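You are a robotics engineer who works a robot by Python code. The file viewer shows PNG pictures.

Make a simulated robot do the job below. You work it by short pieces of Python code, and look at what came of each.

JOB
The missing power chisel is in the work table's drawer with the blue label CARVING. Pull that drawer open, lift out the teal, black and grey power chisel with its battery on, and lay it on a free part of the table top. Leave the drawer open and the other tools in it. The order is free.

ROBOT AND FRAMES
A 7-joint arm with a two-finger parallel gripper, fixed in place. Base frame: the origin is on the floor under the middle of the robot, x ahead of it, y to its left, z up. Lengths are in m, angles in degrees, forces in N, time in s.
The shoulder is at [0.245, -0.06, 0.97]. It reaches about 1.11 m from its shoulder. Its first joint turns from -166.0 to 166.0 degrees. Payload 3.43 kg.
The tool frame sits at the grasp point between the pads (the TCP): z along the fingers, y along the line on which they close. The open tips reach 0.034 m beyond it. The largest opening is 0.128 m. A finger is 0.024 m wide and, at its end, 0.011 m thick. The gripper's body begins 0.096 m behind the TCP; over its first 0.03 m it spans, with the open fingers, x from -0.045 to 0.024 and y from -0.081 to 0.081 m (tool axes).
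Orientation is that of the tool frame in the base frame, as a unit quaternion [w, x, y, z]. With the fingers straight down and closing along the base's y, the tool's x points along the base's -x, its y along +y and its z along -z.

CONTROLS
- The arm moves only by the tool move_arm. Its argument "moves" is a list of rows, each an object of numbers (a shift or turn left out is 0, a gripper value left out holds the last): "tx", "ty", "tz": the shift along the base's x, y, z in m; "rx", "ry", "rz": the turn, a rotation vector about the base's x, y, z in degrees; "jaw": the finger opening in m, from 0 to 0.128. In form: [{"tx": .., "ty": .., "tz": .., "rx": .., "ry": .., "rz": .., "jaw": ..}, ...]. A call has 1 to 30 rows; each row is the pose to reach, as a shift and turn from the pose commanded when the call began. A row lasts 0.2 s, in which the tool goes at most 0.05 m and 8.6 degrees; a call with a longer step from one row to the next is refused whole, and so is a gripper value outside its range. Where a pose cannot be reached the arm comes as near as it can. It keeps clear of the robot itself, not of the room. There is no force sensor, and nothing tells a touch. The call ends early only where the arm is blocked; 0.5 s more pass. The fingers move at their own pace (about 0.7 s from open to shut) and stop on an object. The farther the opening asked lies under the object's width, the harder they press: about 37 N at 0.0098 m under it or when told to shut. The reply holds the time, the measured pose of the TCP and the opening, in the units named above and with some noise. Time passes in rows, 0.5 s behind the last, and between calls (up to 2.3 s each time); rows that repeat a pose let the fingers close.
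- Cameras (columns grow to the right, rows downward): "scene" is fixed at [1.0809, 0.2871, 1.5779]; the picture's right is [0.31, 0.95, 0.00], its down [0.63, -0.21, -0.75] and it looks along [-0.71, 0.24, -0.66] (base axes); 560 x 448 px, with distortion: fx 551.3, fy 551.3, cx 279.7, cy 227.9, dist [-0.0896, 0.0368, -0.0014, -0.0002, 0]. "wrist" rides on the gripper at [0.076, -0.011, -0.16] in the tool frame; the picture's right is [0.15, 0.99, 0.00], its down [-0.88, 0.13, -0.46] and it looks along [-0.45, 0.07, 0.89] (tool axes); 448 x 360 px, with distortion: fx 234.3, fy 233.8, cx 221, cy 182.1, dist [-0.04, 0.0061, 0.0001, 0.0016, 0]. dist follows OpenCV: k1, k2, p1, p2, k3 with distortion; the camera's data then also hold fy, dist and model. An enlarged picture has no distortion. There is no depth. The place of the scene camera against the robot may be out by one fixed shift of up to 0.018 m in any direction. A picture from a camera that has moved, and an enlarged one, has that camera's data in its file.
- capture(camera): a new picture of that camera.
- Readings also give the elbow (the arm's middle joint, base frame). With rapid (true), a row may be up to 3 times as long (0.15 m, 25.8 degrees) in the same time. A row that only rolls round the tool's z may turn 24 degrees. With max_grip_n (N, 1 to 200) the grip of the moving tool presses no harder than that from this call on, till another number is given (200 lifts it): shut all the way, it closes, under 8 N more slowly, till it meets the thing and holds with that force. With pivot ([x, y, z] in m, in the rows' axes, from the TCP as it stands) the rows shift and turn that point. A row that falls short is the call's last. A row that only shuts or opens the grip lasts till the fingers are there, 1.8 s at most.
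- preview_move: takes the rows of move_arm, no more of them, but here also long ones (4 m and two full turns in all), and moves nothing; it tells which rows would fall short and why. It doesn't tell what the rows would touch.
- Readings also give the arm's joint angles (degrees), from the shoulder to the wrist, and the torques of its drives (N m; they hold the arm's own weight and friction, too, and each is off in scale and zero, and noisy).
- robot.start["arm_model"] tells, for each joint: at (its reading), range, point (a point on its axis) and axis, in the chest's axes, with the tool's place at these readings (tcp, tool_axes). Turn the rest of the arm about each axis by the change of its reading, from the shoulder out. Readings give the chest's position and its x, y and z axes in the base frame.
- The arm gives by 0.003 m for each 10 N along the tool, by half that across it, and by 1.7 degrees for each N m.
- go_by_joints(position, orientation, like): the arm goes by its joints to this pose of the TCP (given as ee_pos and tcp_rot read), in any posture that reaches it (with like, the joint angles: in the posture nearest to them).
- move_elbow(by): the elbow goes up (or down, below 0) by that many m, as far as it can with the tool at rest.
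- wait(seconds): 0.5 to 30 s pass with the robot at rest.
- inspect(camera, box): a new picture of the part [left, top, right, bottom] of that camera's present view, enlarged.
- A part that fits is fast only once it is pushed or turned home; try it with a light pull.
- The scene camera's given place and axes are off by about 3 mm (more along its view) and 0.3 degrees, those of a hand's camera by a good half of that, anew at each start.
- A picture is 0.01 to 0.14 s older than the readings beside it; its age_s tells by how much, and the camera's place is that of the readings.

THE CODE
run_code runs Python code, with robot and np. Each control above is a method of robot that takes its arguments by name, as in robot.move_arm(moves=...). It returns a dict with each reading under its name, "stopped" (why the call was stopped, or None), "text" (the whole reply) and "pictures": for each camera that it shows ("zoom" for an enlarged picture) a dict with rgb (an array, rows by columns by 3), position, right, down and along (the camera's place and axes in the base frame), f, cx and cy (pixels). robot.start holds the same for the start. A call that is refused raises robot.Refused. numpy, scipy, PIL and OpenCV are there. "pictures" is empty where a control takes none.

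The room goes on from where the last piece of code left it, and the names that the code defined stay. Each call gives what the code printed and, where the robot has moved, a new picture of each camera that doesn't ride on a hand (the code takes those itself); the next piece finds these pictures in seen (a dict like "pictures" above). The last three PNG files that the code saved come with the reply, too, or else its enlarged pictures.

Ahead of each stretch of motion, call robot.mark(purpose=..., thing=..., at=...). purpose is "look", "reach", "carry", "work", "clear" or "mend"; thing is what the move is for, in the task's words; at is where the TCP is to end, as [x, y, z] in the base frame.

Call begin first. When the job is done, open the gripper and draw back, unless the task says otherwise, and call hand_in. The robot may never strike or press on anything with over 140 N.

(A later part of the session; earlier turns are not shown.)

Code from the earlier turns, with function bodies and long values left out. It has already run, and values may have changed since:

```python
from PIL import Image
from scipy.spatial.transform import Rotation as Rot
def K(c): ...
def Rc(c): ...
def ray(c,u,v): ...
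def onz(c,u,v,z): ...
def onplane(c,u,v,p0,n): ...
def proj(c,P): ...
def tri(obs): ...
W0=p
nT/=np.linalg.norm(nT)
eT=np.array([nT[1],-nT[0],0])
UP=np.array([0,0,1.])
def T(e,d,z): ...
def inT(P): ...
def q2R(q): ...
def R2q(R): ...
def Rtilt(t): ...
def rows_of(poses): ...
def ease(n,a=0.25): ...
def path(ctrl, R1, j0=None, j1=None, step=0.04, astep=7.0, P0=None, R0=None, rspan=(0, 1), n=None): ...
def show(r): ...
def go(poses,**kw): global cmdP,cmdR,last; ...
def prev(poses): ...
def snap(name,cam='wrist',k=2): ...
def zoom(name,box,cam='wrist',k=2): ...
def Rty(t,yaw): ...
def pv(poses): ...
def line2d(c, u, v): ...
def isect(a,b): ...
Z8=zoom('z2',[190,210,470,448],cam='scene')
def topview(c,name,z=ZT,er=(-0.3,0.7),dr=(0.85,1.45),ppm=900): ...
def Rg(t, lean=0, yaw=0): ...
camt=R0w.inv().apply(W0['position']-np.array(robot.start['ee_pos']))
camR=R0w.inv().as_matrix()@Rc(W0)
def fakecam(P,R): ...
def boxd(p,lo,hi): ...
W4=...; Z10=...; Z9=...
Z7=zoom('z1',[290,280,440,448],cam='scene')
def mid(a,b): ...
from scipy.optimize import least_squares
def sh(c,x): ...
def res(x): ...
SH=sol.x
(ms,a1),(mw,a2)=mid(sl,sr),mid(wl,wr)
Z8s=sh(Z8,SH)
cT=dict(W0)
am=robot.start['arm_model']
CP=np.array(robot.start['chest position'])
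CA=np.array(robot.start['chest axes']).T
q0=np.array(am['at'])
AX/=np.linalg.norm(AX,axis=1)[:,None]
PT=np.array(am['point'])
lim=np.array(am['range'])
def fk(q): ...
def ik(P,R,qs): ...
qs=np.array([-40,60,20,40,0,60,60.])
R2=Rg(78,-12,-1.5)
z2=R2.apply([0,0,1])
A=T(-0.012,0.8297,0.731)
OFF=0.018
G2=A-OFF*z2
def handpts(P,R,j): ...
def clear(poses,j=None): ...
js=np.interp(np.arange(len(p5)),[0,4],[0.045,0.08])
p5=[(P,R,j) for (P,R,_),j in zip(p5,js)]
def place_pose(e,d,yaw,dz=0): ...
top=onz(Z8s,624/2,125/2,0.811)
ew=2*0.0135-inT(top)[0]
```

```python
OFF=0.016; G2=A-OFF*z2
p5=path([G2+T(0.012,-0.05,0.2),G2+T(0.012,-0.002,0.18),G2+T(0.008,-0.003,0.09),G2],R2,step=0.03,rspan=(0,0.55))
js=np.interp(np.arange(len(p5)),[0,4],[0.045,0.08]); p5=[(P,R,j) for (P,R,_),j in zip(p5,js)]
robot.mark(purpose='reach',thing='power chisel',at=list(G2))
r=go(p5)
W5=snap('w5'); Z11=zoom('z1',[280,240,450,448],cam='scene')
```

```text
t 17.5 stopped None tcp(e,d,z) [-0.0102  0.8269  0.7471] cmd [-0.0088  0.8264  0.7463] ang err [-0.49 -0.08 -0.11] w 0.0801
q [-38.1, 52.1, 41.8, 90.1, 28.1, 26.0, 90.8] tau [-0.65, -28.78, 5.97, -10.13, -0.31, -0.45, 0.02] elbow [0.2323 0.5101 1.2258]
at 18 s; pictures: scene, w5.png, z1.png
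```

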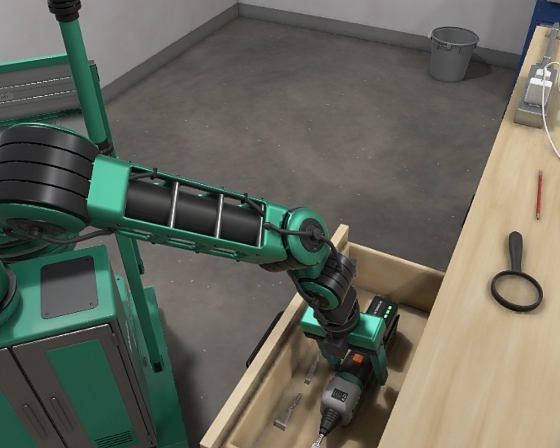

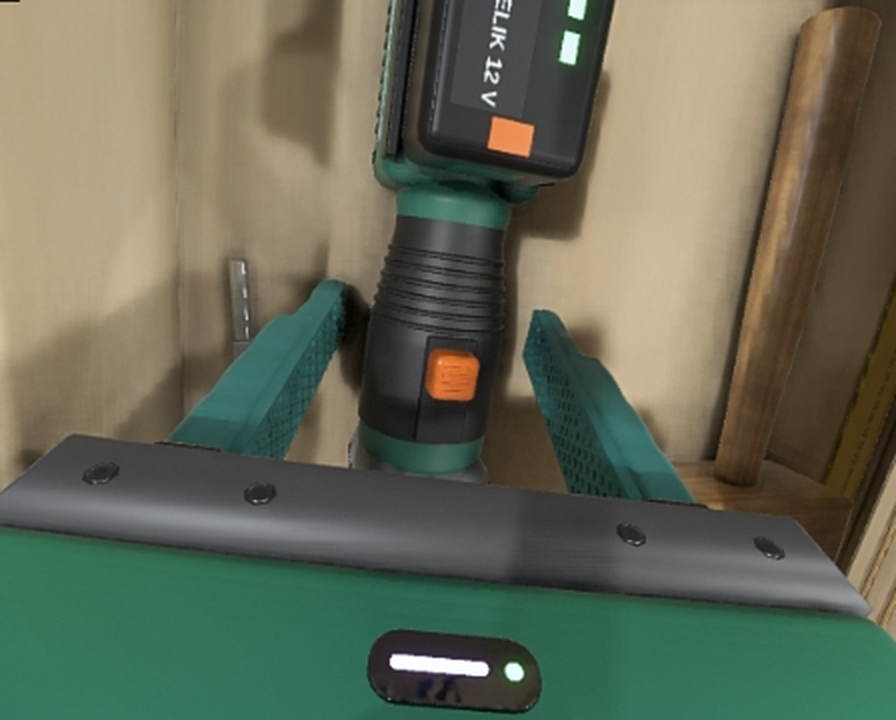

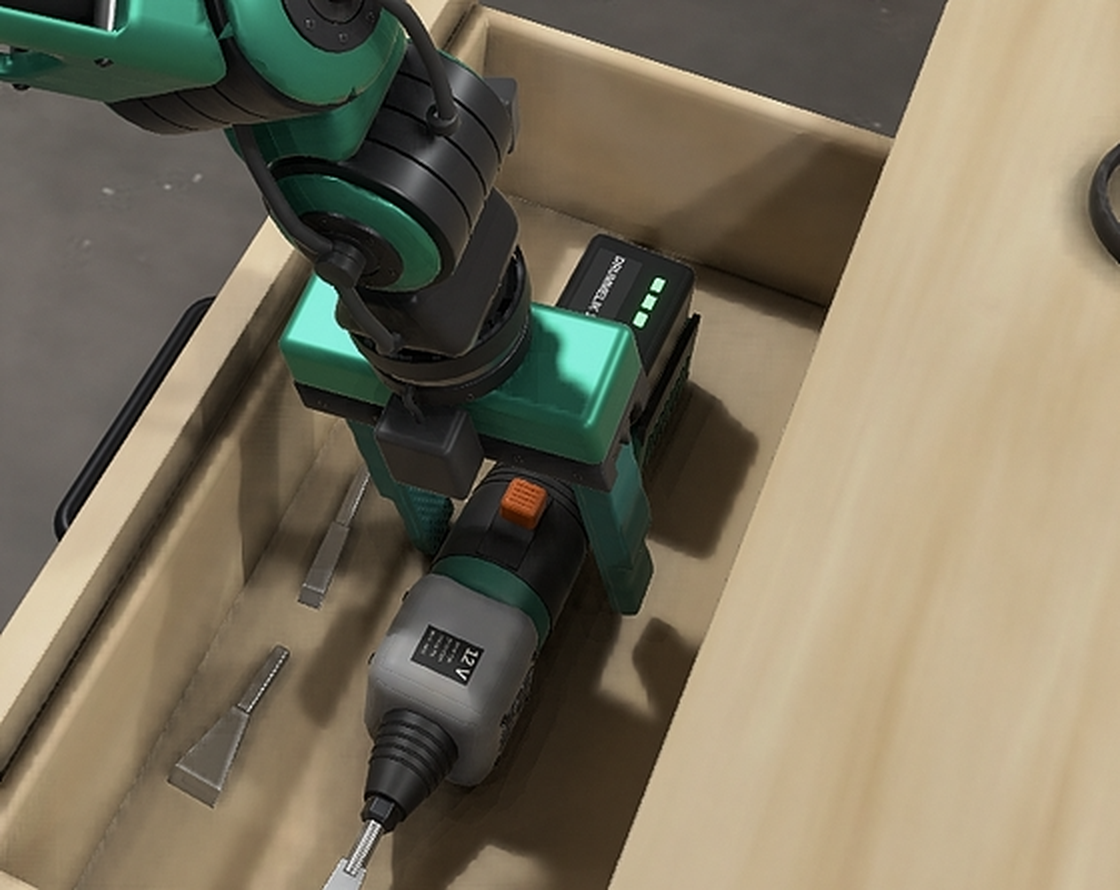

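```python
print('switch',[ (inT(P),e) for P,e in [tri([(W5,455/2,376/2),(Z9,250,311/2)])]])
print('batt orange',[ (inT(P),e) for P,e in [tri([(W5,511/2,137/2),(Z9,565/2,52)])]])
print('blade end',[ (inT(P),e) for P,e in [tri([(W5,238/2,262/2),(sh(Z7,SH),322/2,370/2)])]])
m5,a5=mid(line2d(W5,360/2,400/2),line2d(W5,488/2,415/2)); C5=isect(m5,mw); print('axis',C5,a5*np.linalg.norm(C5-m5[0]))
robot.mark(purpose='reach',thing='power chisel',at=list(G2))
r=go([(G2,R2,0.0)])
W6=snap('w6')
```

```text
switch [(array([-0.0089,  0.8252,  0.7735]), [array([ 0. , -0.1]), array([-0. ,  0.1])])]
batt orange [(array([-0.0808,  0.8286,  0.785 ]), [array([ 0. , -0.1]), array([-0.,  0.])])]
blade end [(array([-0.0332,  0.7487,  0.7078]), [array([ 2.1, -0.1]), array([-2., -1.])])]
axis [0.825  0.7363] 0.05356864177220756
t 18.9 stopped None tcp(e,d,z) [-0.0112  0.8252  0.7467] cmd [-0.0088  0.8264  0.7463] ang err [-0.32  0.36 -0.15] w 0.0493
q [-37.9, 52.3, 41.9, 90.2, 27.9, 25.9, 90.7] tau [0.71, -31.93, 6.42, -11.21, -0.48, -1.04, 0.18] elbow [0.2345 0.5099 1.2198]
at 19 s; pictures: scene, w6.png
```

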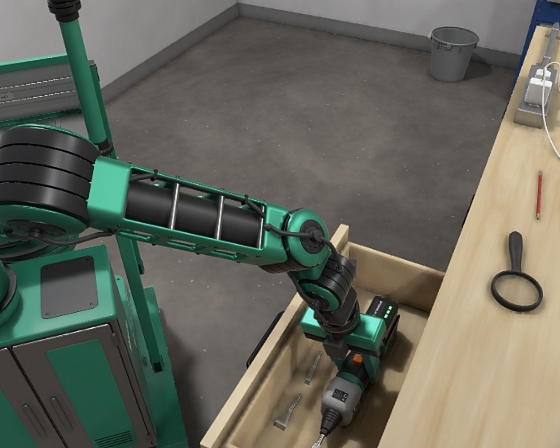

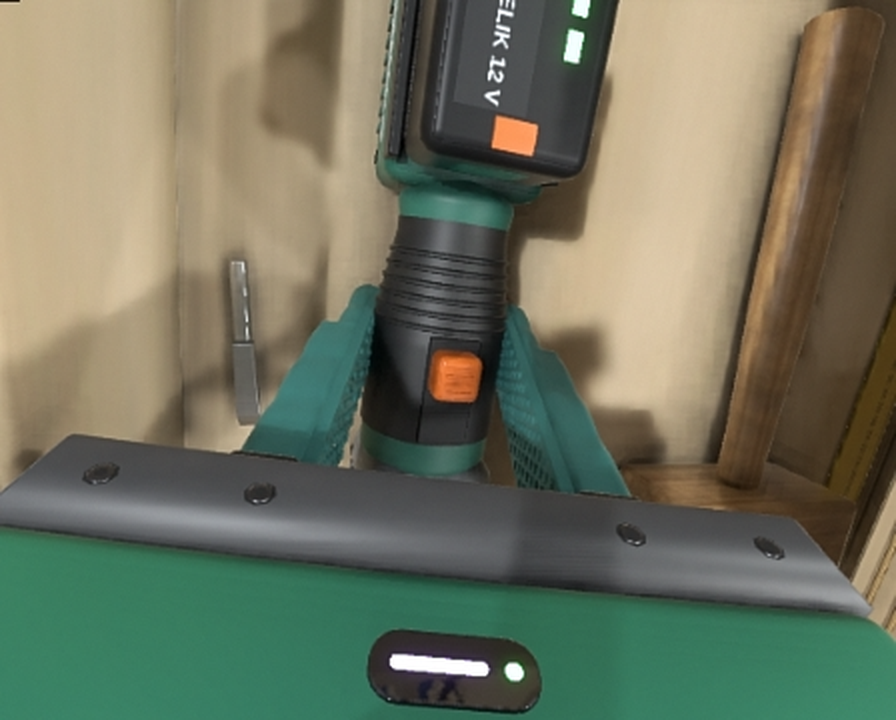

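```python
H=G2+T(0.008,0.02,0.225)
p6=path([G2+UP*0.12,G2+UP*0.2,H],R2,step=0.028)
print(len(p6),pv(p6))
Pp,Rp=place_pose(0.04,0.998,-8,0.004)
robot.mark(purpose='carry',thing='power chisel',at=list(Pp))
r=go(p6)
W7=snap('w7'); S7=snap('s7','scene')
```

```text
11 every row is in reach
t 21.6 stopped None tcp(e,d,z) [-0.0018  0.8454  0.972 ] cmd [-0.0008  0.8464  0.9713] ang err [-0.76  0.16 -0.07] w 0.0496
q [-40.3, 38.6, 40.9, 75.6, 33.0, 51.6, 86.2] tau [-0.08, -36.53, 5.94, -20.57, -0.61, -0.68, 0.09] elbow [0.2141 0.4418 1.3078]
at 22 s; pictures: scene, w7.png, s7.png
```

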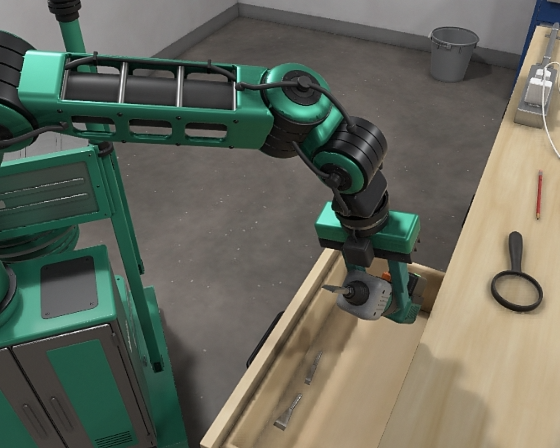

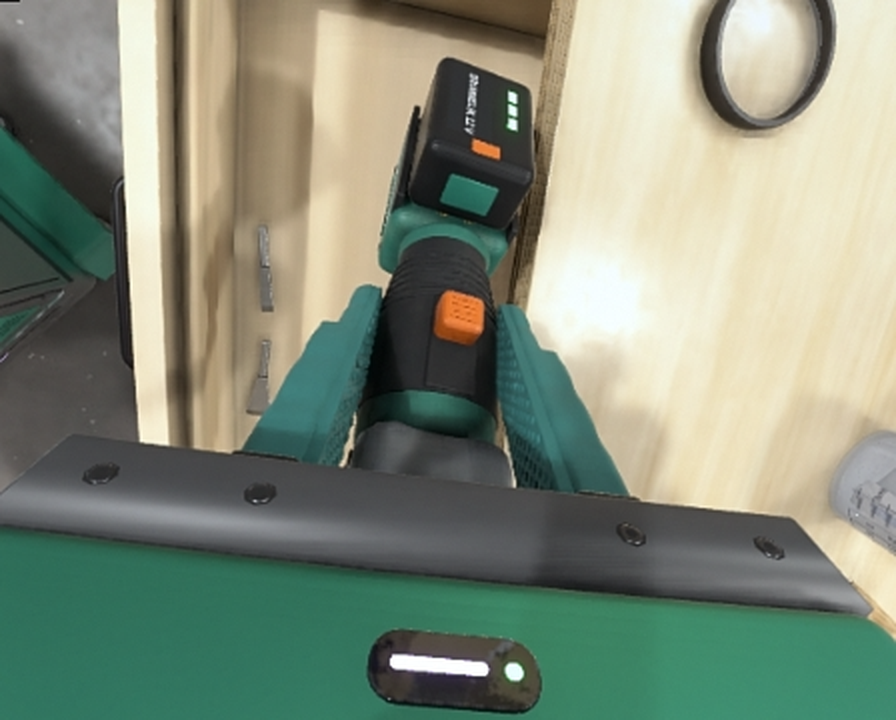

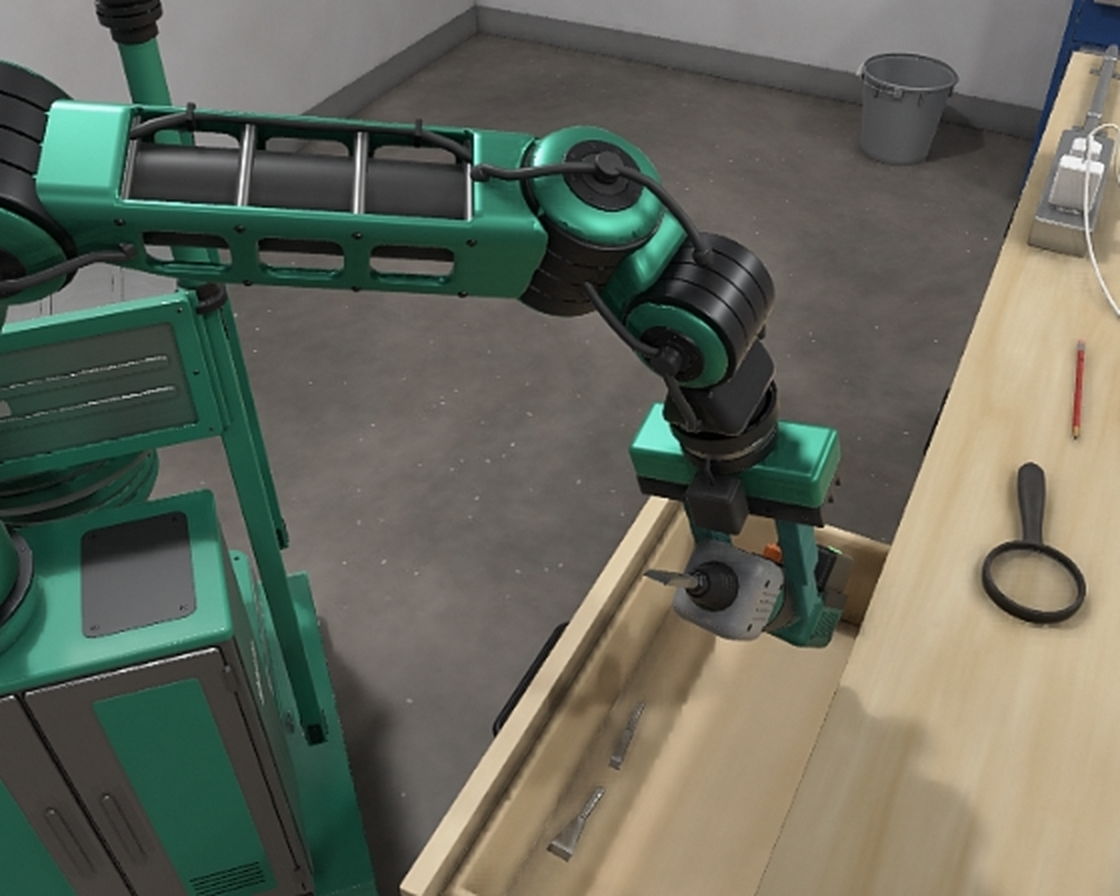

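```python
Z12=zoom('z1',[305,240,445,350],cam='scene'); Z13=zoom('z2',[150,15,310,140]); Z14=zoom('z3',[140,110,310,250])
print(last['joint torques'])
```

```text
[-0.08, -36.53, 5.94, -20.57, -0.61, -0.68, 0.09]
at 22 s; pictures: z1.png, z2.png, z3.png
```

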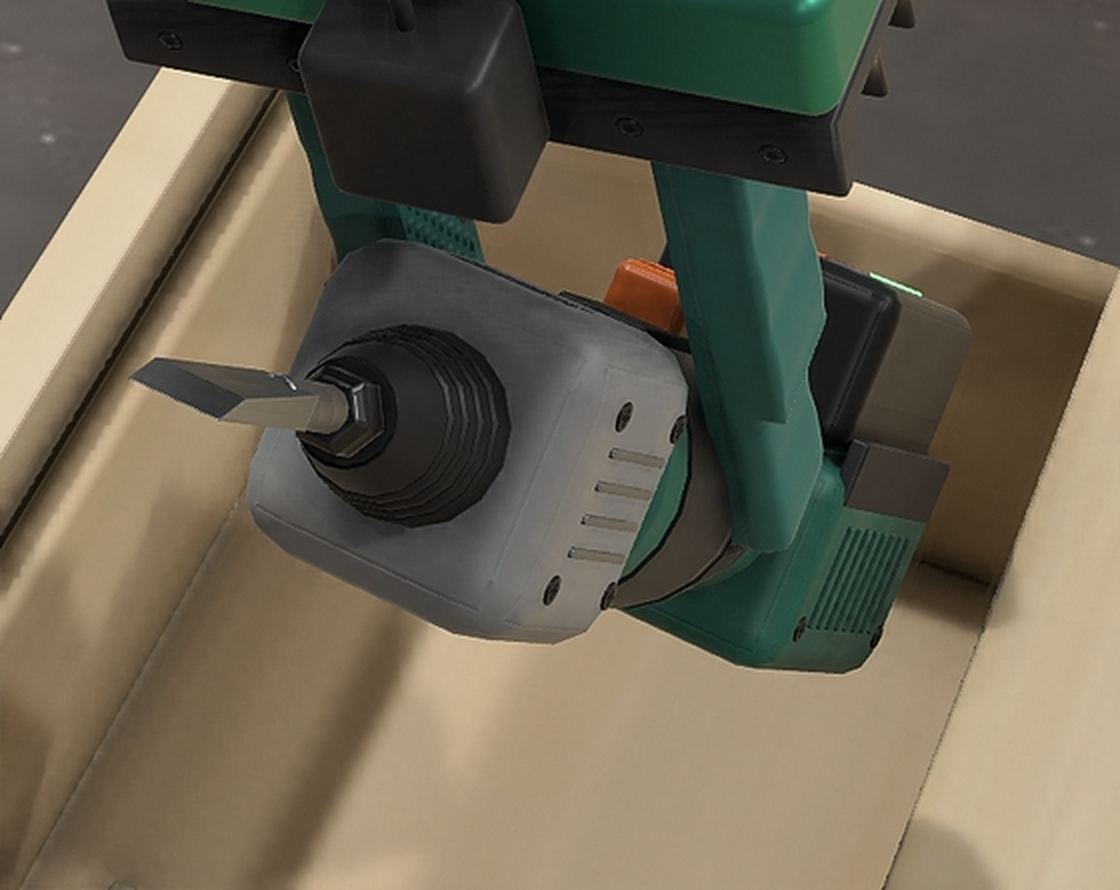

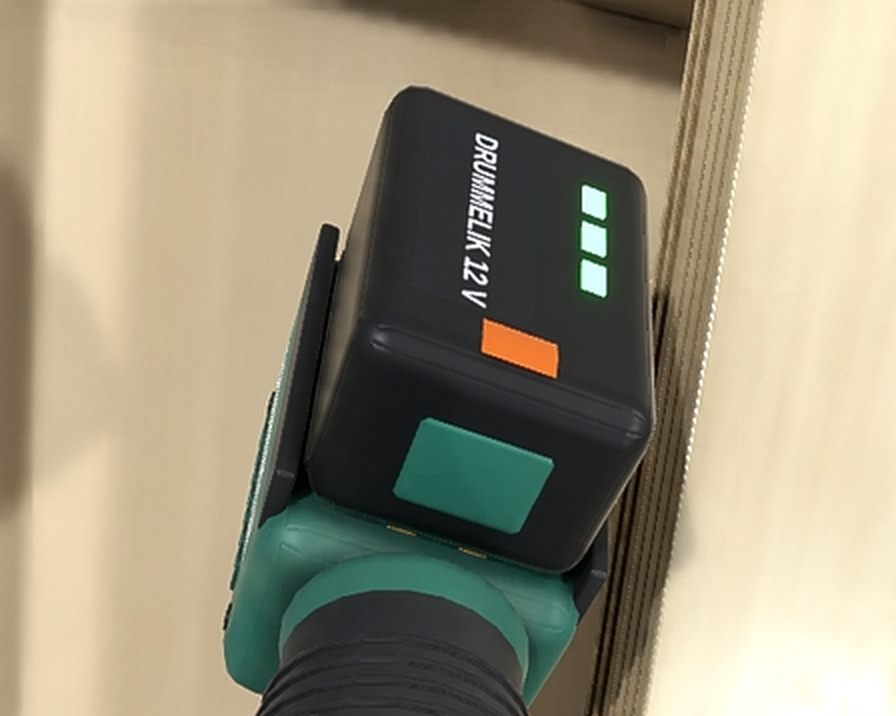

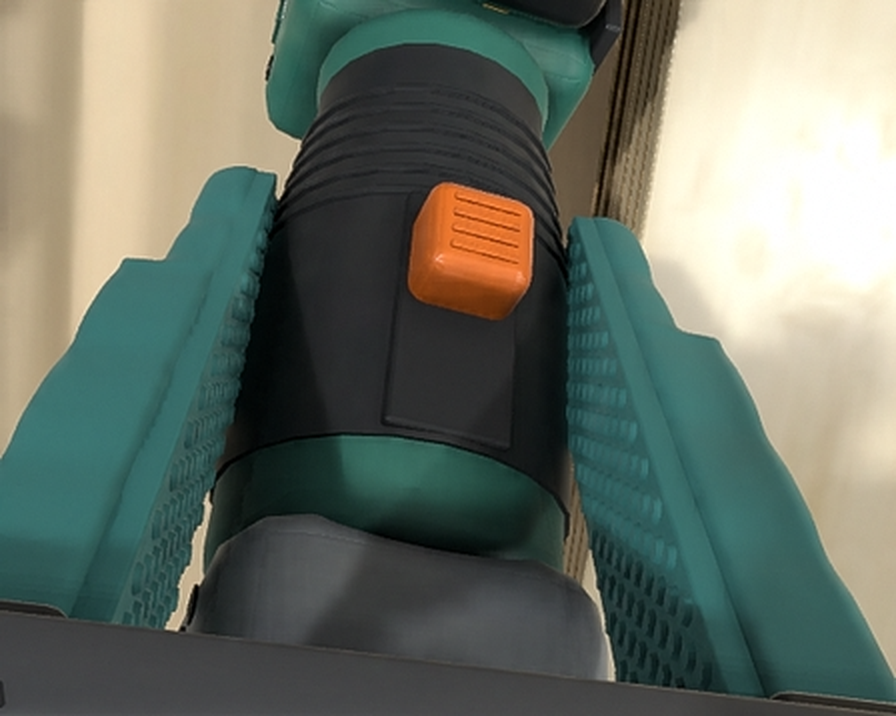

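```python
M={'bo':T(-0.0808,0.8286,0.785),'led':T(-0.105,0.8418,0.7848),'sw':T(-0.0089,0.8252,0.7735),'tip':T(0.189,0.821,0.736),'nose':T(0.133,0.822,0.736)}
Z12s=sh(Z12,SH)
obs=[('bo',Z13,521,348),('led',Z13,594,279),('sw',Z14,482,232),('tip',Z12s,178,396),('nose',Z12s,340,408),('led',Z12s,880,279),('sw',Z12s,655,268)]
Ag=T(-0.012,0.826,0.735)
def xf(x,P): return Rot.from_rotvec(x[:3]).apply(P-Ag)+Ag+x[3:6]
def rs(x): return np.concatenate([(proj(c,xf(x,M[k]))[0]-[u/2,v/2])/c['f']*(0.7 if c is Z12s else 0.2)*1000*(0.3 if (c is Z12s and k in('sw','led')) else 1) for k,c,u,v in obs])
s=least_squares(rs,np.r_[-nT*0.6,H-G2]); X=s.x
print('rot (e,d,z) deg',np.degrees(inT(X[:3])),'shift-hand',inT(X[3:]-(H-G2)),'res mm',s.fun.round(1))
print('tool y',inT(R2.apply([0,1,0])))
box=[T(e,d,z) for e in (-0.155,) for d in (0.80,0.86) for z in (0.70,0.785)]+[T(0.095,0.823,0.70),T(0.095,0.823,0.764),T(0.19,0.821,0.736)]
for P in box: print(inT(P),'->',inT(xf(X,P)), 'tool',R2.inv().apply(xf(X,P)-H))
a=Image.fromarray(Z7['rgb']).crop((235,85,385,215)).resize((900,780),Image.LANCZOS); a=Image.fromarray((255*(np.array(a)/255.)**0.6).astype('uint8')); a.save('t1.png')
Image.fromarray((255*(Z13['rgb']/255.)**0.6).astype('uint8')).resize((896,716),Image.LANCZOS).save('t2.png')
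```

```text
rot (e,d,z) deg [  7.8418 -44.9282  -6.3353] shift-hand [ 0.0078  0.007  -0.0079] res mm [-0.5  1.3  1.4 -0.6 -0.4 -0.6  1.9 -0.5 -2.2  0.7 -0.5 -0.9 -0.3 -0.5]
tool y [0.0256 0.9778 0.2079]
[-0.155  0.8    0.7  ] -> [-0.0731  0.8516  0.824 ] tool [ 0.0408 -0.0273  0.1567]
[-0.155  0.8    0.785] -> [-0.1335  0.8447  0.8835] tool [ 0.1121 -0.0233  0.1106]
[-0.155  0.86   0.7  ] -> [-0.0703  0.9107  0.8338] tool [0.0389 0.0326 0.1591]
[-0.155  0.86   0.785] -> [-0.1306  0.9038  0.8933] tool [0.1102 0.0366 0.1129]
[0.095 0.823 0.7  ] -> [0.1037 0.8368 1.0015] tool [-0.0959 -0.0004 -0.0521]
[0.095 0.823 0.764] -> [0.0583 0.8316 1.0463] tool [-0.0423  0.0027 -0.0868]
[0.19  0.821 0.736] -> [0.1448 0.8177 1.0925] tool [-0.1174  0.0009 -0.1514]
at 22 s; pictures: t1.png, t2.png
```

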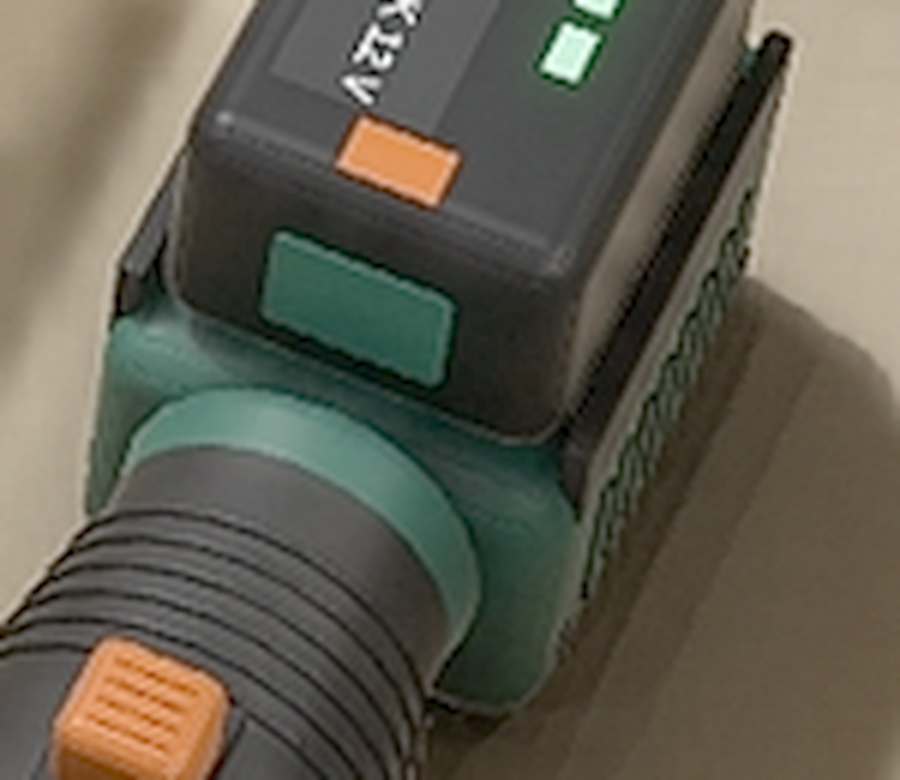

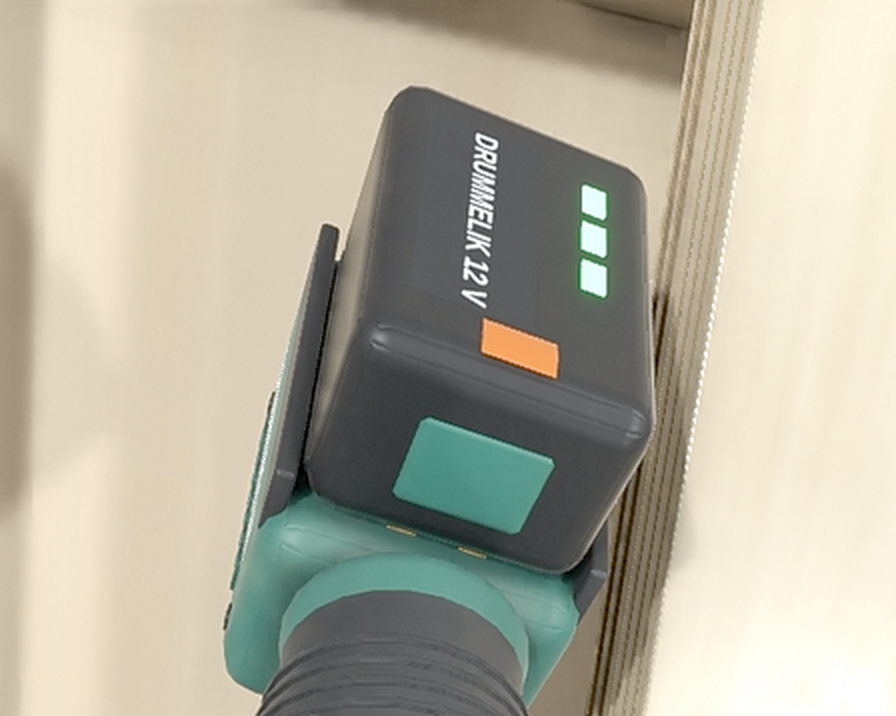

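```python
yt=R2.apply([0,1,0])
# chisel in the tool frame, as gripped (0) and as it hangs now (1)
ang=-(X[:3]@yt); print('pitch',np.degrees(ang))
def chis(P,f):
    x=np.r_[X[:3]*f,0,0,0]; piv=Ag+T(0.013,0,0.004)
    def pv_(ff): return Rot.from_rotvec(X[:3]*ff).apply(P-piv)+piv
    resid=xf(X,P)-(H-G2)-pv_(1.0)
    return R2.inv().apply(pv_(f)+resid*f-G2)
heel=T(-0.155,0.803,0.699); heel2=T(-0.155,0.861,0.699); headb=T(0.09,0.823,0.699); tipP=M['tip']; batt=T(-0.152,0.855,0.785)
def plan(e,d,yaw):
    Rp=Rot.from_rotvec([0,0,np.radians(yaw+1.5)])*R2
    Pp=T(e,d,A[2]+0.177)-OFF*Rp.apply([0,0,1])
    hf=Pp+Rp.apply(chis(heel,0))
    arc=[(hf-Rp.apply(chis(heel,f)),f) for f in 1-ease(11,0.3)]
    Ptd=hf-Rp.apply(chis(heel,1))
    return Rp,Pp,Ptd,arc
for e,d,yaw in [(0.038,1.002,-5),(0.04,0.995,-6),(0.04,0.99,-6)]:
    Rp,Pp,Ptd,arc=plan(e,d,yaw)
    p7=path([H+T(0,-0.015,0.10),H+T(-0.01,0.0,0.105),Ptd+T(0,-0.01,0.045),Ptd+UP*0.002],Rp,step=0.018,rspan=(0.3,0.9))
    p8=[(P,Rp,None) for P,f in arc]
    print(e,d,yaw,len(p7),inT(Ptd),inT(Pp),pv(p7+p8))
for P,R,_ in p7: print(inT(P).round(3),'heel',inT(P+R.apply(chis(heel,1))).round(3),inT(P+R.apply(chis(heel2,1))).round(3))
for P,f in arc: print(inT(P).round(3),round(f,2),'head',inT(P+Rp.apply(chis(headb,f))).round(3),'tip',inT(P+Rp.apply(chis(tipP,f))).round(3),'batt',inT(P+Rp.apply(chis(batt,f))).round(3))
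print('ring',[inT(onz(W7,u/2,v/2,0.885)).round(3) for u,v in [(757,129),(700,60),(836,35)]],'edge',[inT(onz(W7,u/2,v/2,0.876)).round(3) for u,v in [(574,20),(530,290)]])
```

```text
pitch 45.04775789399156
0.038 1.002 -5 16 [-0.0355  0.9714  1.0235] [0.041  0.9985 0.9233] every row is in reach
0.04 0.995 -6 16 [-0.034   0.9657  1.0235] [0.043  0.9914 0.9233] every row is in reach
0.04 0.99 -6 15 [-0.034   0.9607  1.0235] [0.043  0.9864 0.9233] every row is in reach
[-0.001  0.846  0.975] heel [-0.072  0.854  0.828] [-0.07   0.911  0.837]
[-0.001  0.845  0.984] heel [-0.072  0.853  0.836] [-0.07   0.91   0.846]
[-0.001  0.843  0.997] heel [-0.073  0.851  0.85 ] [-0.07   0.909  0.859]
[-0.002  0.842  1.015] heel [-0.073  0.85   0.867] [-0.071  0.908  0.877]
[-0.003  0.843  1.032] heel [-0.075  0.852  0.885] [-0.072  0.909  0.894]
[-0.006  0.85   1.049] heel [-0.078  0.859  0.901] [-0.075  0.916  0.911]
[-0.011  0.863  1.06 ] heel [-0.082  0.873  0.912] [-0.078  0.93   0.922]
[-0.016  0.88   1.064] heel [-0.087  0.89   0.916] [-0.083  0.947  0.926]
[-0.021  0.897  1.063] heel [-0.092  0.908  0.916] [-0.086  0.965  0.925]
[-0.025  0.914  1.06 ] heel [-0.096  0.926  0.913] [-0.09   0.983  0.922]
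[-0.028  0.931  1.054] heel [-0.099  0.944  0.907] [-0.093  1.001  0.916]
[-0.032  0.946  1.046] heel [-0.102  0.959  0.898] [-0.095  1.016  0.908]
[-0.033  0.955  1.037] heel [-0.104  0.969  0.889] [-0.097  1.026  0.899]
[-0.034  0.96   1.029] heel [-0.105  0.973  0.882] [-0.097  1.03   0.891]
[-0.034  0.961  1.026] heel [-0.105  0.975  0.878] [-0.097  1.031  0.887]
[-0.031  0.961  1.022] 0.97 head [0.071 0.945 1.046] tip [0.114 0.922 1.139] batt [-0.156  1.023  0.948]
[-0.024  0.963  1.017] 0.91 head [0.079 0.947 1.037] tip [0.128 0.925 1.128] batt [-0.153  1.023  0.95 ]
[-0.013  0.966  1.009] 0.8 head [0.092 0.95  1.021] tip [0.148 0.93  1.109] batt [-0.147  1.023  0.953]
[-0.001  0.969  0.999] 0.68 head [0.105 0.954 1.002] tip [0.17  0.935 1.083] batt [-0.14   1.023  0.957]
[0.01  0.972 0.987] 0.56 head [0.117 0.958 0.981] tip [0.189 0.941 1.056] batt [-0.133  1.023  0.959]
[0.02  0.975 0.975] 0.44 head [0.126 0.962 0.96 ] tip [0.206 0.946 1.027] batt [-0.125  1.024  0.961]
[0.028 0.978 0.961] 0.32 head [0.133 0.966 0.937] tip [0.219 0.952 0.997] batt [-0.118  1.024  0.962]
[0.035 0.981 0.947] 0.2 head [0.138 0.97  0.914] tip [0.23  0.957 0.965] batt [-0.11   1.025  0.963]
[0.04  0.984 0.935] 0.09 head [0.14  0.973 0.894] tip [0.236 0.962 0.938] batt [-0.103  1.026  0.963]
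[0.042 0.986 0.927] 0.03 head [0.141 0.975 0.881] tip [0.239 0.964 0.921] batt [-0.099  1.026  0.962]
[0.043 0.986 0.923] 0.0 head [0.141 0.975 0.876] tip [0.24  0.966 0.913] batt [-0.098  1.026  0.962]
ring [array([-0.129,  1.044,  0.885]), array([-0.156,  0.994,  0.885]), array([-0.188,  1.083,  0.885])] edge [array([-0.163,  0.92 ,  0.876]), array([-0.019,  0.92 ,  0.876])]
at 22 s; pictures: scene
```

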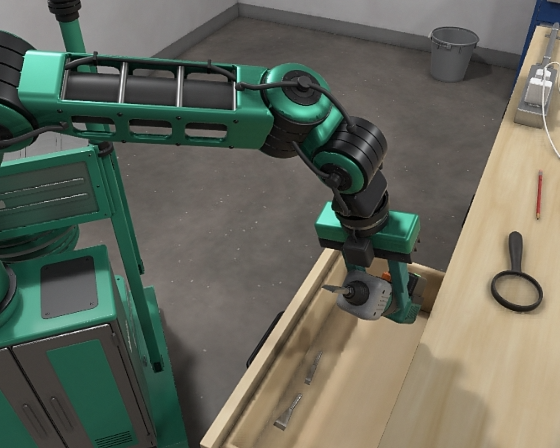

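```python
Rp,Pp,Ptd,arc=plan(0.042,1.0,-6)
p7=path([H+T(0,-0.02,0.10),H+T(-0.01,0.0,0.11),Ptd+T(0,-0.01,0.045),Ptd+UP*0.003],Rp,step=0.018,rspan=(0.3,0.9))
p8=[(P,Rp,None) for P,f in arc]
t=pv(p7+p8);print(t)
if t.startswith('every'):
    robot.mark(purpose='carry',thing='power chisel',at=list(Pp))
    r=go(p7)
    W8=snap('w8'); Z15=zoom('z1',[380,220,560,380],cam='scene')
```

```text
every row is in reach
t 25.3 stopped None tcp(e,d,z) [-0.034   0.9707  1.0259] cmd [-0.032   0.9707  1.0265] ang err [-0.59  0.27  0.03] w 0.0496
q [-60.2, 59.1, 7.5, 21.4, 10.0, 84.2, 103.0] tau [0.67, -44.6, 1.72, -25.55, -0.16, -0.87, 0.11] elbow [0.1028 0.5281 1.1701]
at 25 s; pictures: scene, w8.png, z1.png
```

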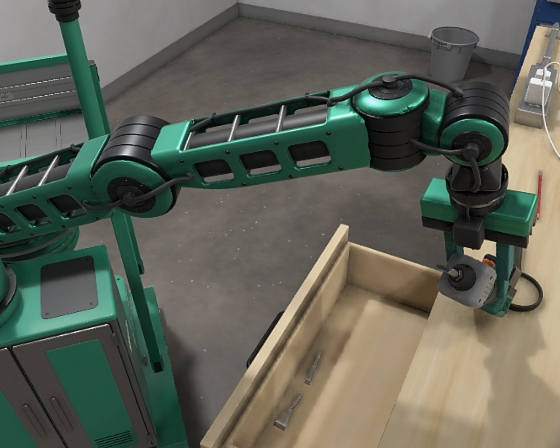

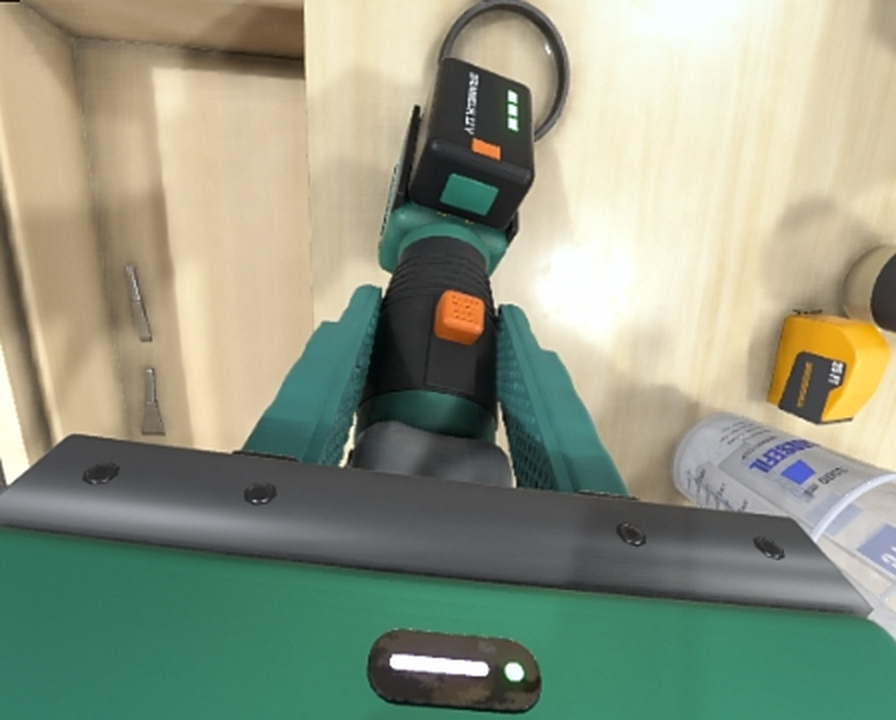

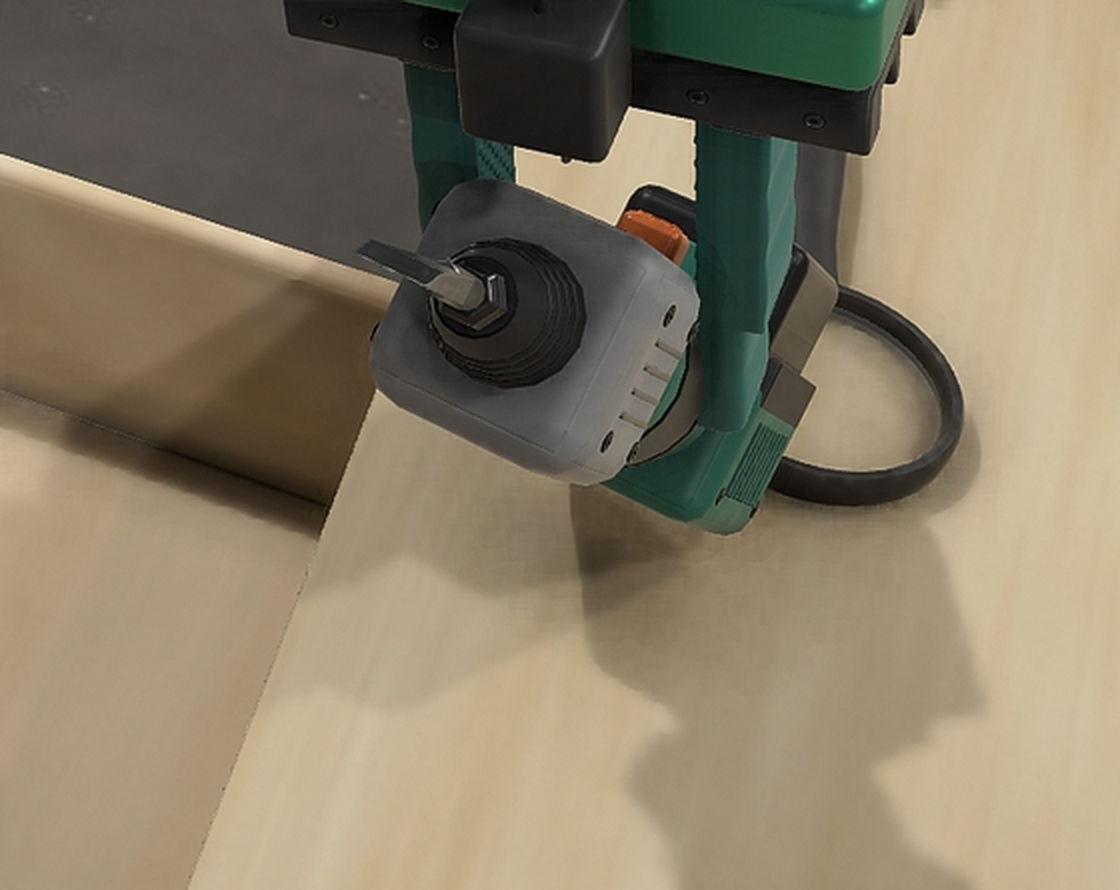

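```python
r=go(p8)
W9=snap('w9'); Z16=zoom('z1',[380,260,560,448],cam='scene')
```

```text
t 27.6 stopped None tcp(e,d,z) [0.0411 0.9963 0.9246] cmd [0.045  0.9964 0.9233] ang err [-0.06  0.09 -0.4 ] w 0.0495
q [-51.5, 57.2, 13.4, 39.9, 11.2, 67.6, 96.5] tau [0.19, -39.76, 2.42, -17.73, -0.13, -0.78, -0.18] elbow [0.1609 0.5311 1.1815]
at 28 s; pictures: scene, w9.png, z1.png
```

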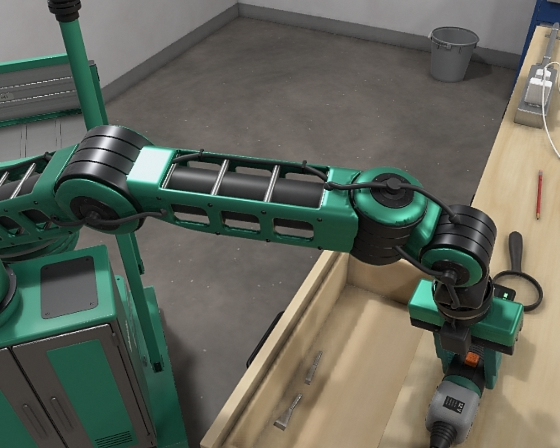

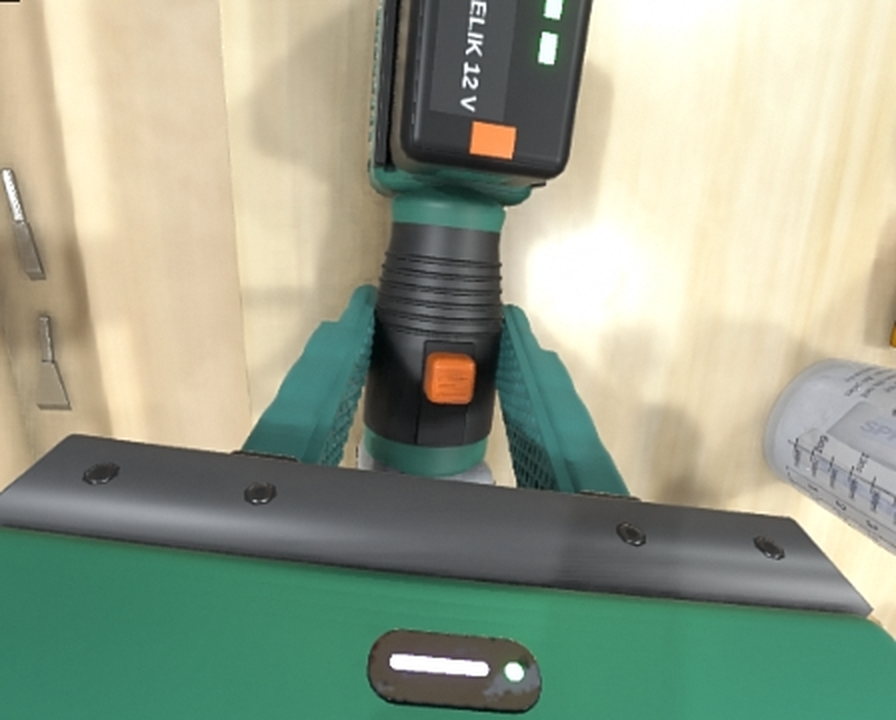

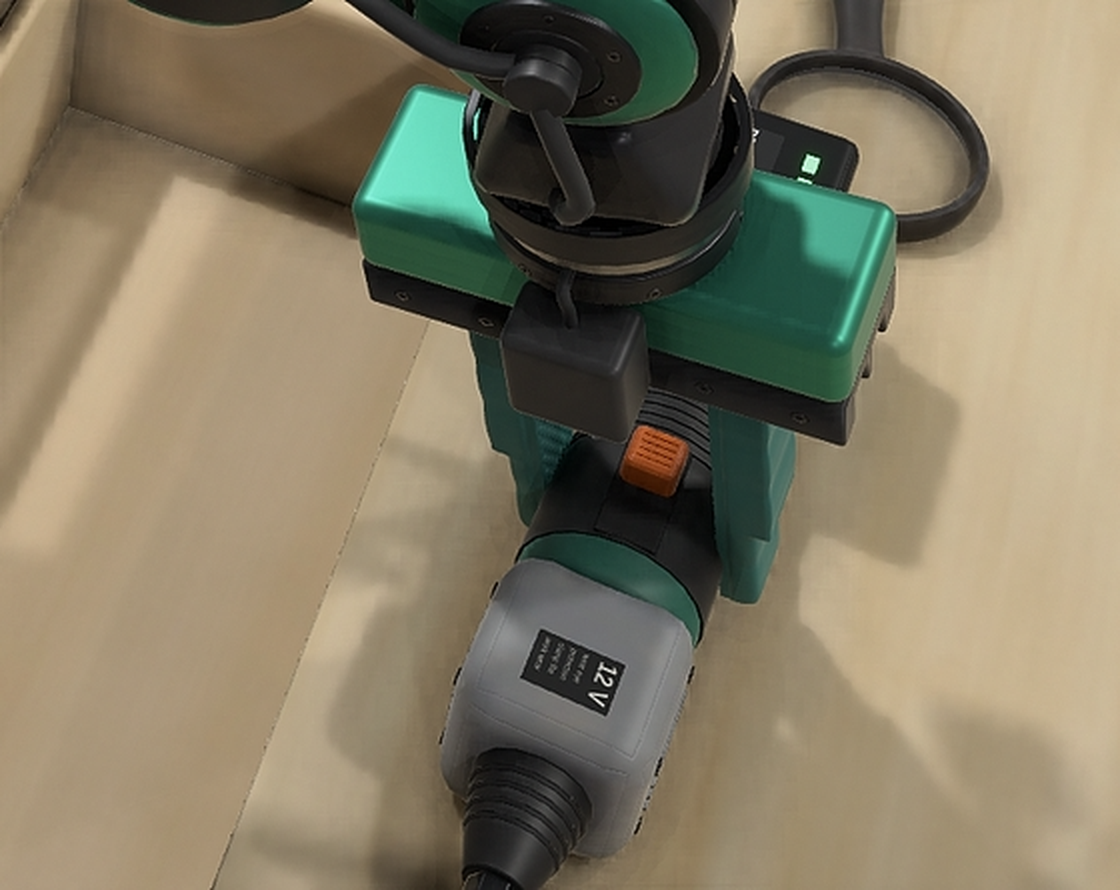

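```python
zp=Rp.apply([0,0,1]); E=T(0.035,0.88,1.09)
p9=path([Pp-0.09*zp,Pp-0.15*zp,E],Rg(76,-4,-6),step=0.035,rspan=(0.35,1))
p9=[(Pp,Rp,0.074)]+p9
t=pv(p9);print(t)
if t.startswith('every'):
    robot.mark(purpose='clear',thing='power chisel',at=list(E))
    r=go(p9)
    W10=snap('w10'); Z17=zoom('z1',[200,0,400,240]); S10=snap('s10','scene')
```

```text
every row is in reach
t 30.5 stopped None tcp(e,d,z) [0.0351 0.8811 1.0919] cmd [0.035 0.88  1.09 ] ang err [-0.06  0.08 -0.16] w 0.0744
q [-59.8, 35.3, 5.2, 56.9, 19.2, 72.2, 95.2] tau [0.24, -30.22, 1.44, -16.42, -0.02, -0.18, 0.03] elbow [0.1371 0.4189 1.3195]
at 31 s; pictures: scene, w10.png, z1.png, s10.png
```

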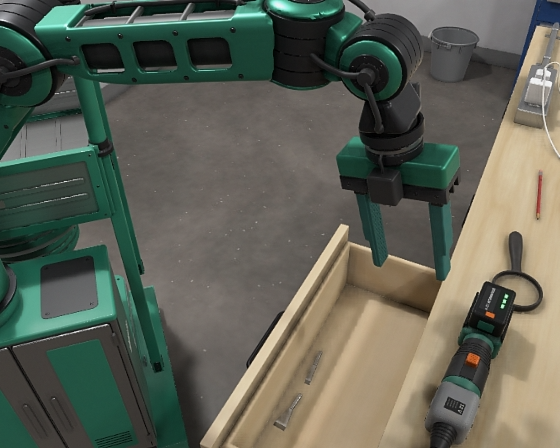

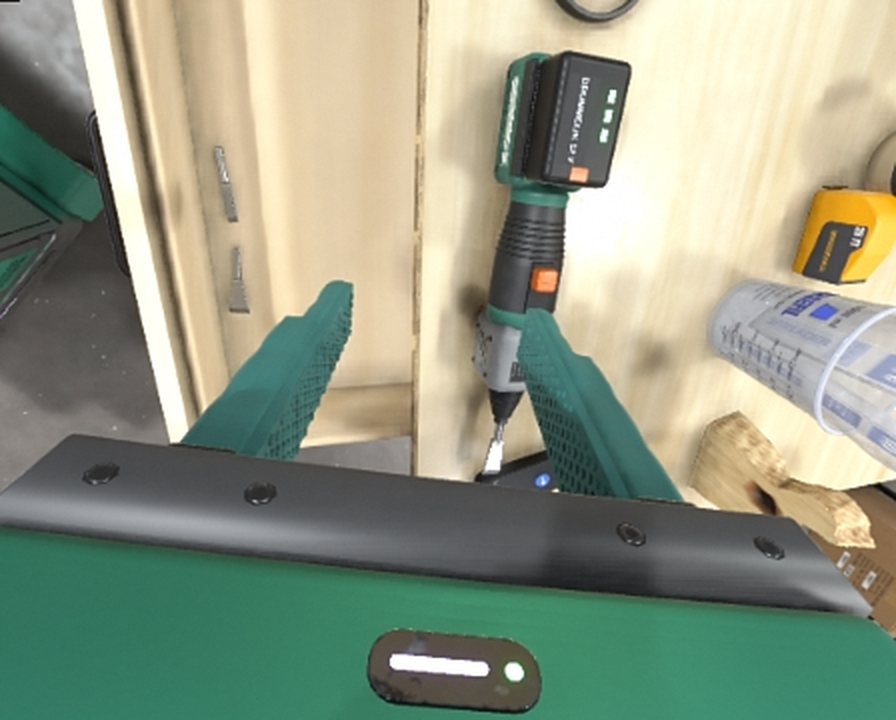

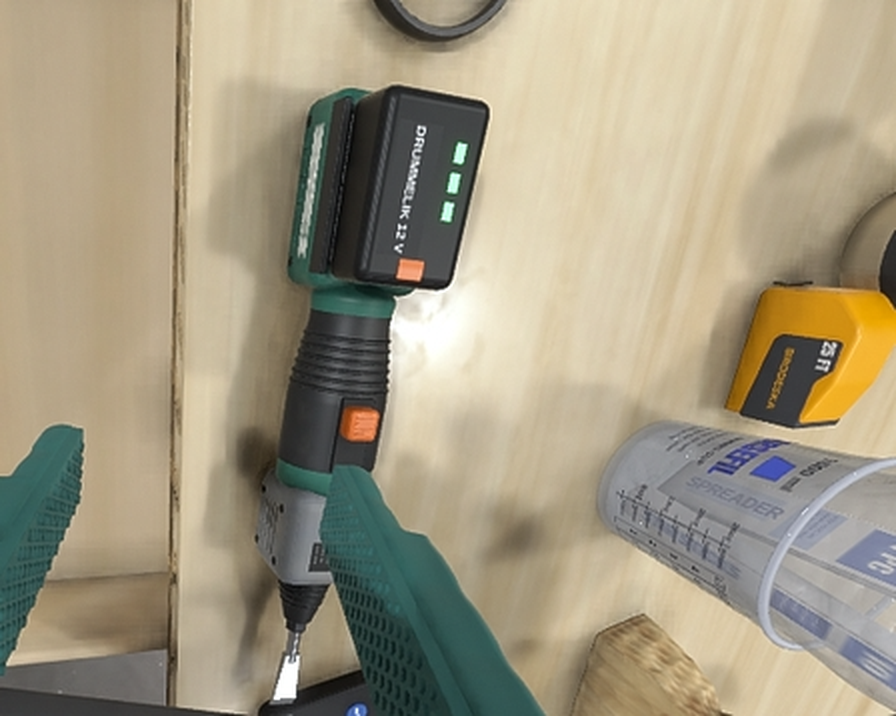

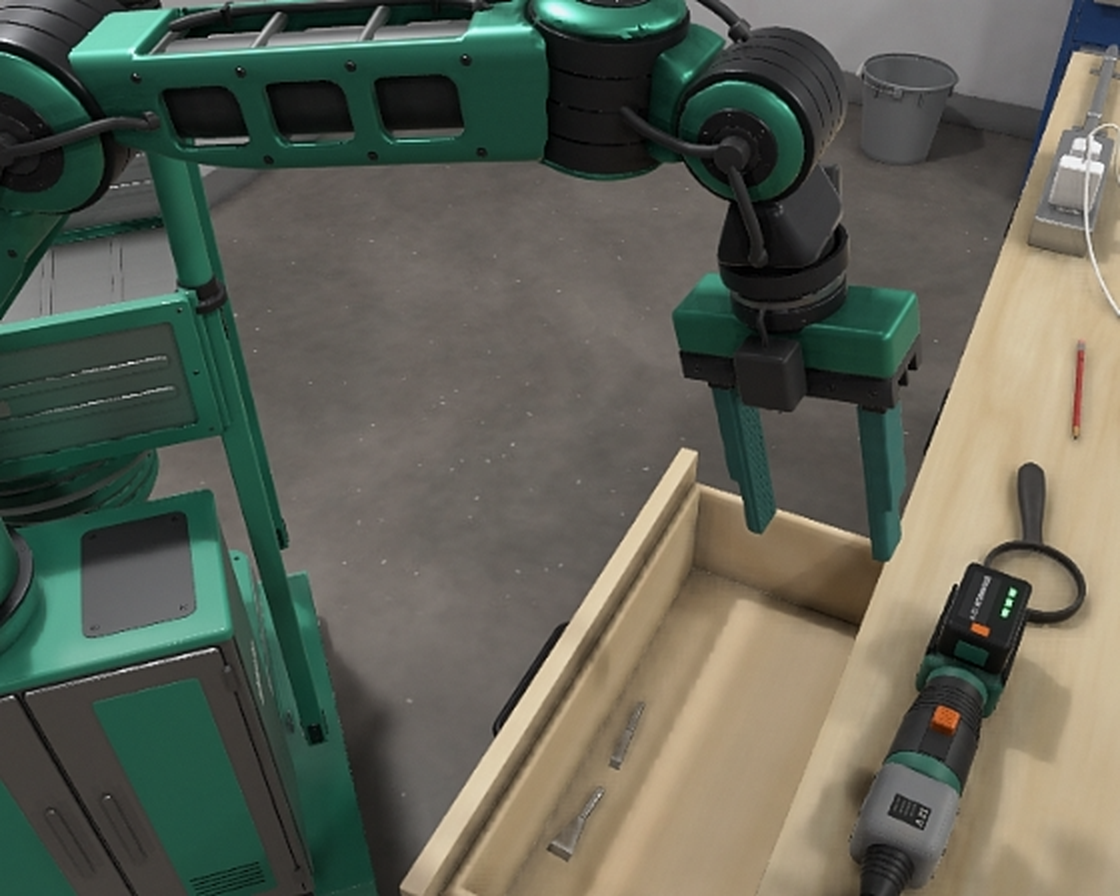

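```python
Z18=zoom('z1',[220,190,300,255]); Z19=zoom('z2',[430,270,530,390],cam='scene')
print('tip',inT(onz(Z17,284/2,700/2,0.911)),'remote now',[inT(onz(Z17,u/2,v/2,0.878)).round(3) for u,v in [(262,708),(360,672)]],'remote before',[inT(onz(Z10,u/2,v/2,0.878)).round(3) for u,v in [(283,545),(380,478),(482,421)]])
print('heel',inT(onz(Z17,330/2,92/2,0.905)),'ring',inT(onz(Z17,440/2,41/2,0.885)),'head near side',inT(onz(Z17,255/2,545/2,0.885)))
Pb,_=tri([(sh(S10,SH),981/2,631/2),(Z17,410/2,269/2)]);Ps,_=tri([(sh(S10,SH),946/2,716/2),(Z17,363/2,423/2)])
Pb0,_=tri([(sh(Z7,SH),301,111.5),(Z9,565/2,52)]);Ps0,_=tri([(sh(Z7,SH),519/2,202),(Z9,250,311/2)])
print('battery-switch now',np.linalg.norm(Pb-Ps),'before',np.linalg.norm(Pb0-Ps0),inT(Pb),inT(Ps))
```

```text
tip [0.2409 0.9848 0.911 ] remote now [array([0.273, 0.983, 0.878]), array([0.251, 1.057, 0.878])] remote before [array([0.286, 0.988, 0.878]), array([0.255, 1.052, 0.878]), array([0.236, 1.134, 0.878])]
heel [-0.0983  0.978   0.905 ] ring [-0.1274  1.041   0.885 ] head near side [0.1384 0.9654 0.885 ]
battery-switch now 0.07489423165120798 before 0.07489453529012886 [-0.0272  1.0054  0.9565] [0.0462 0.9996 0.9427]
at 31 s; pictures: z1.png, z2.png
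```

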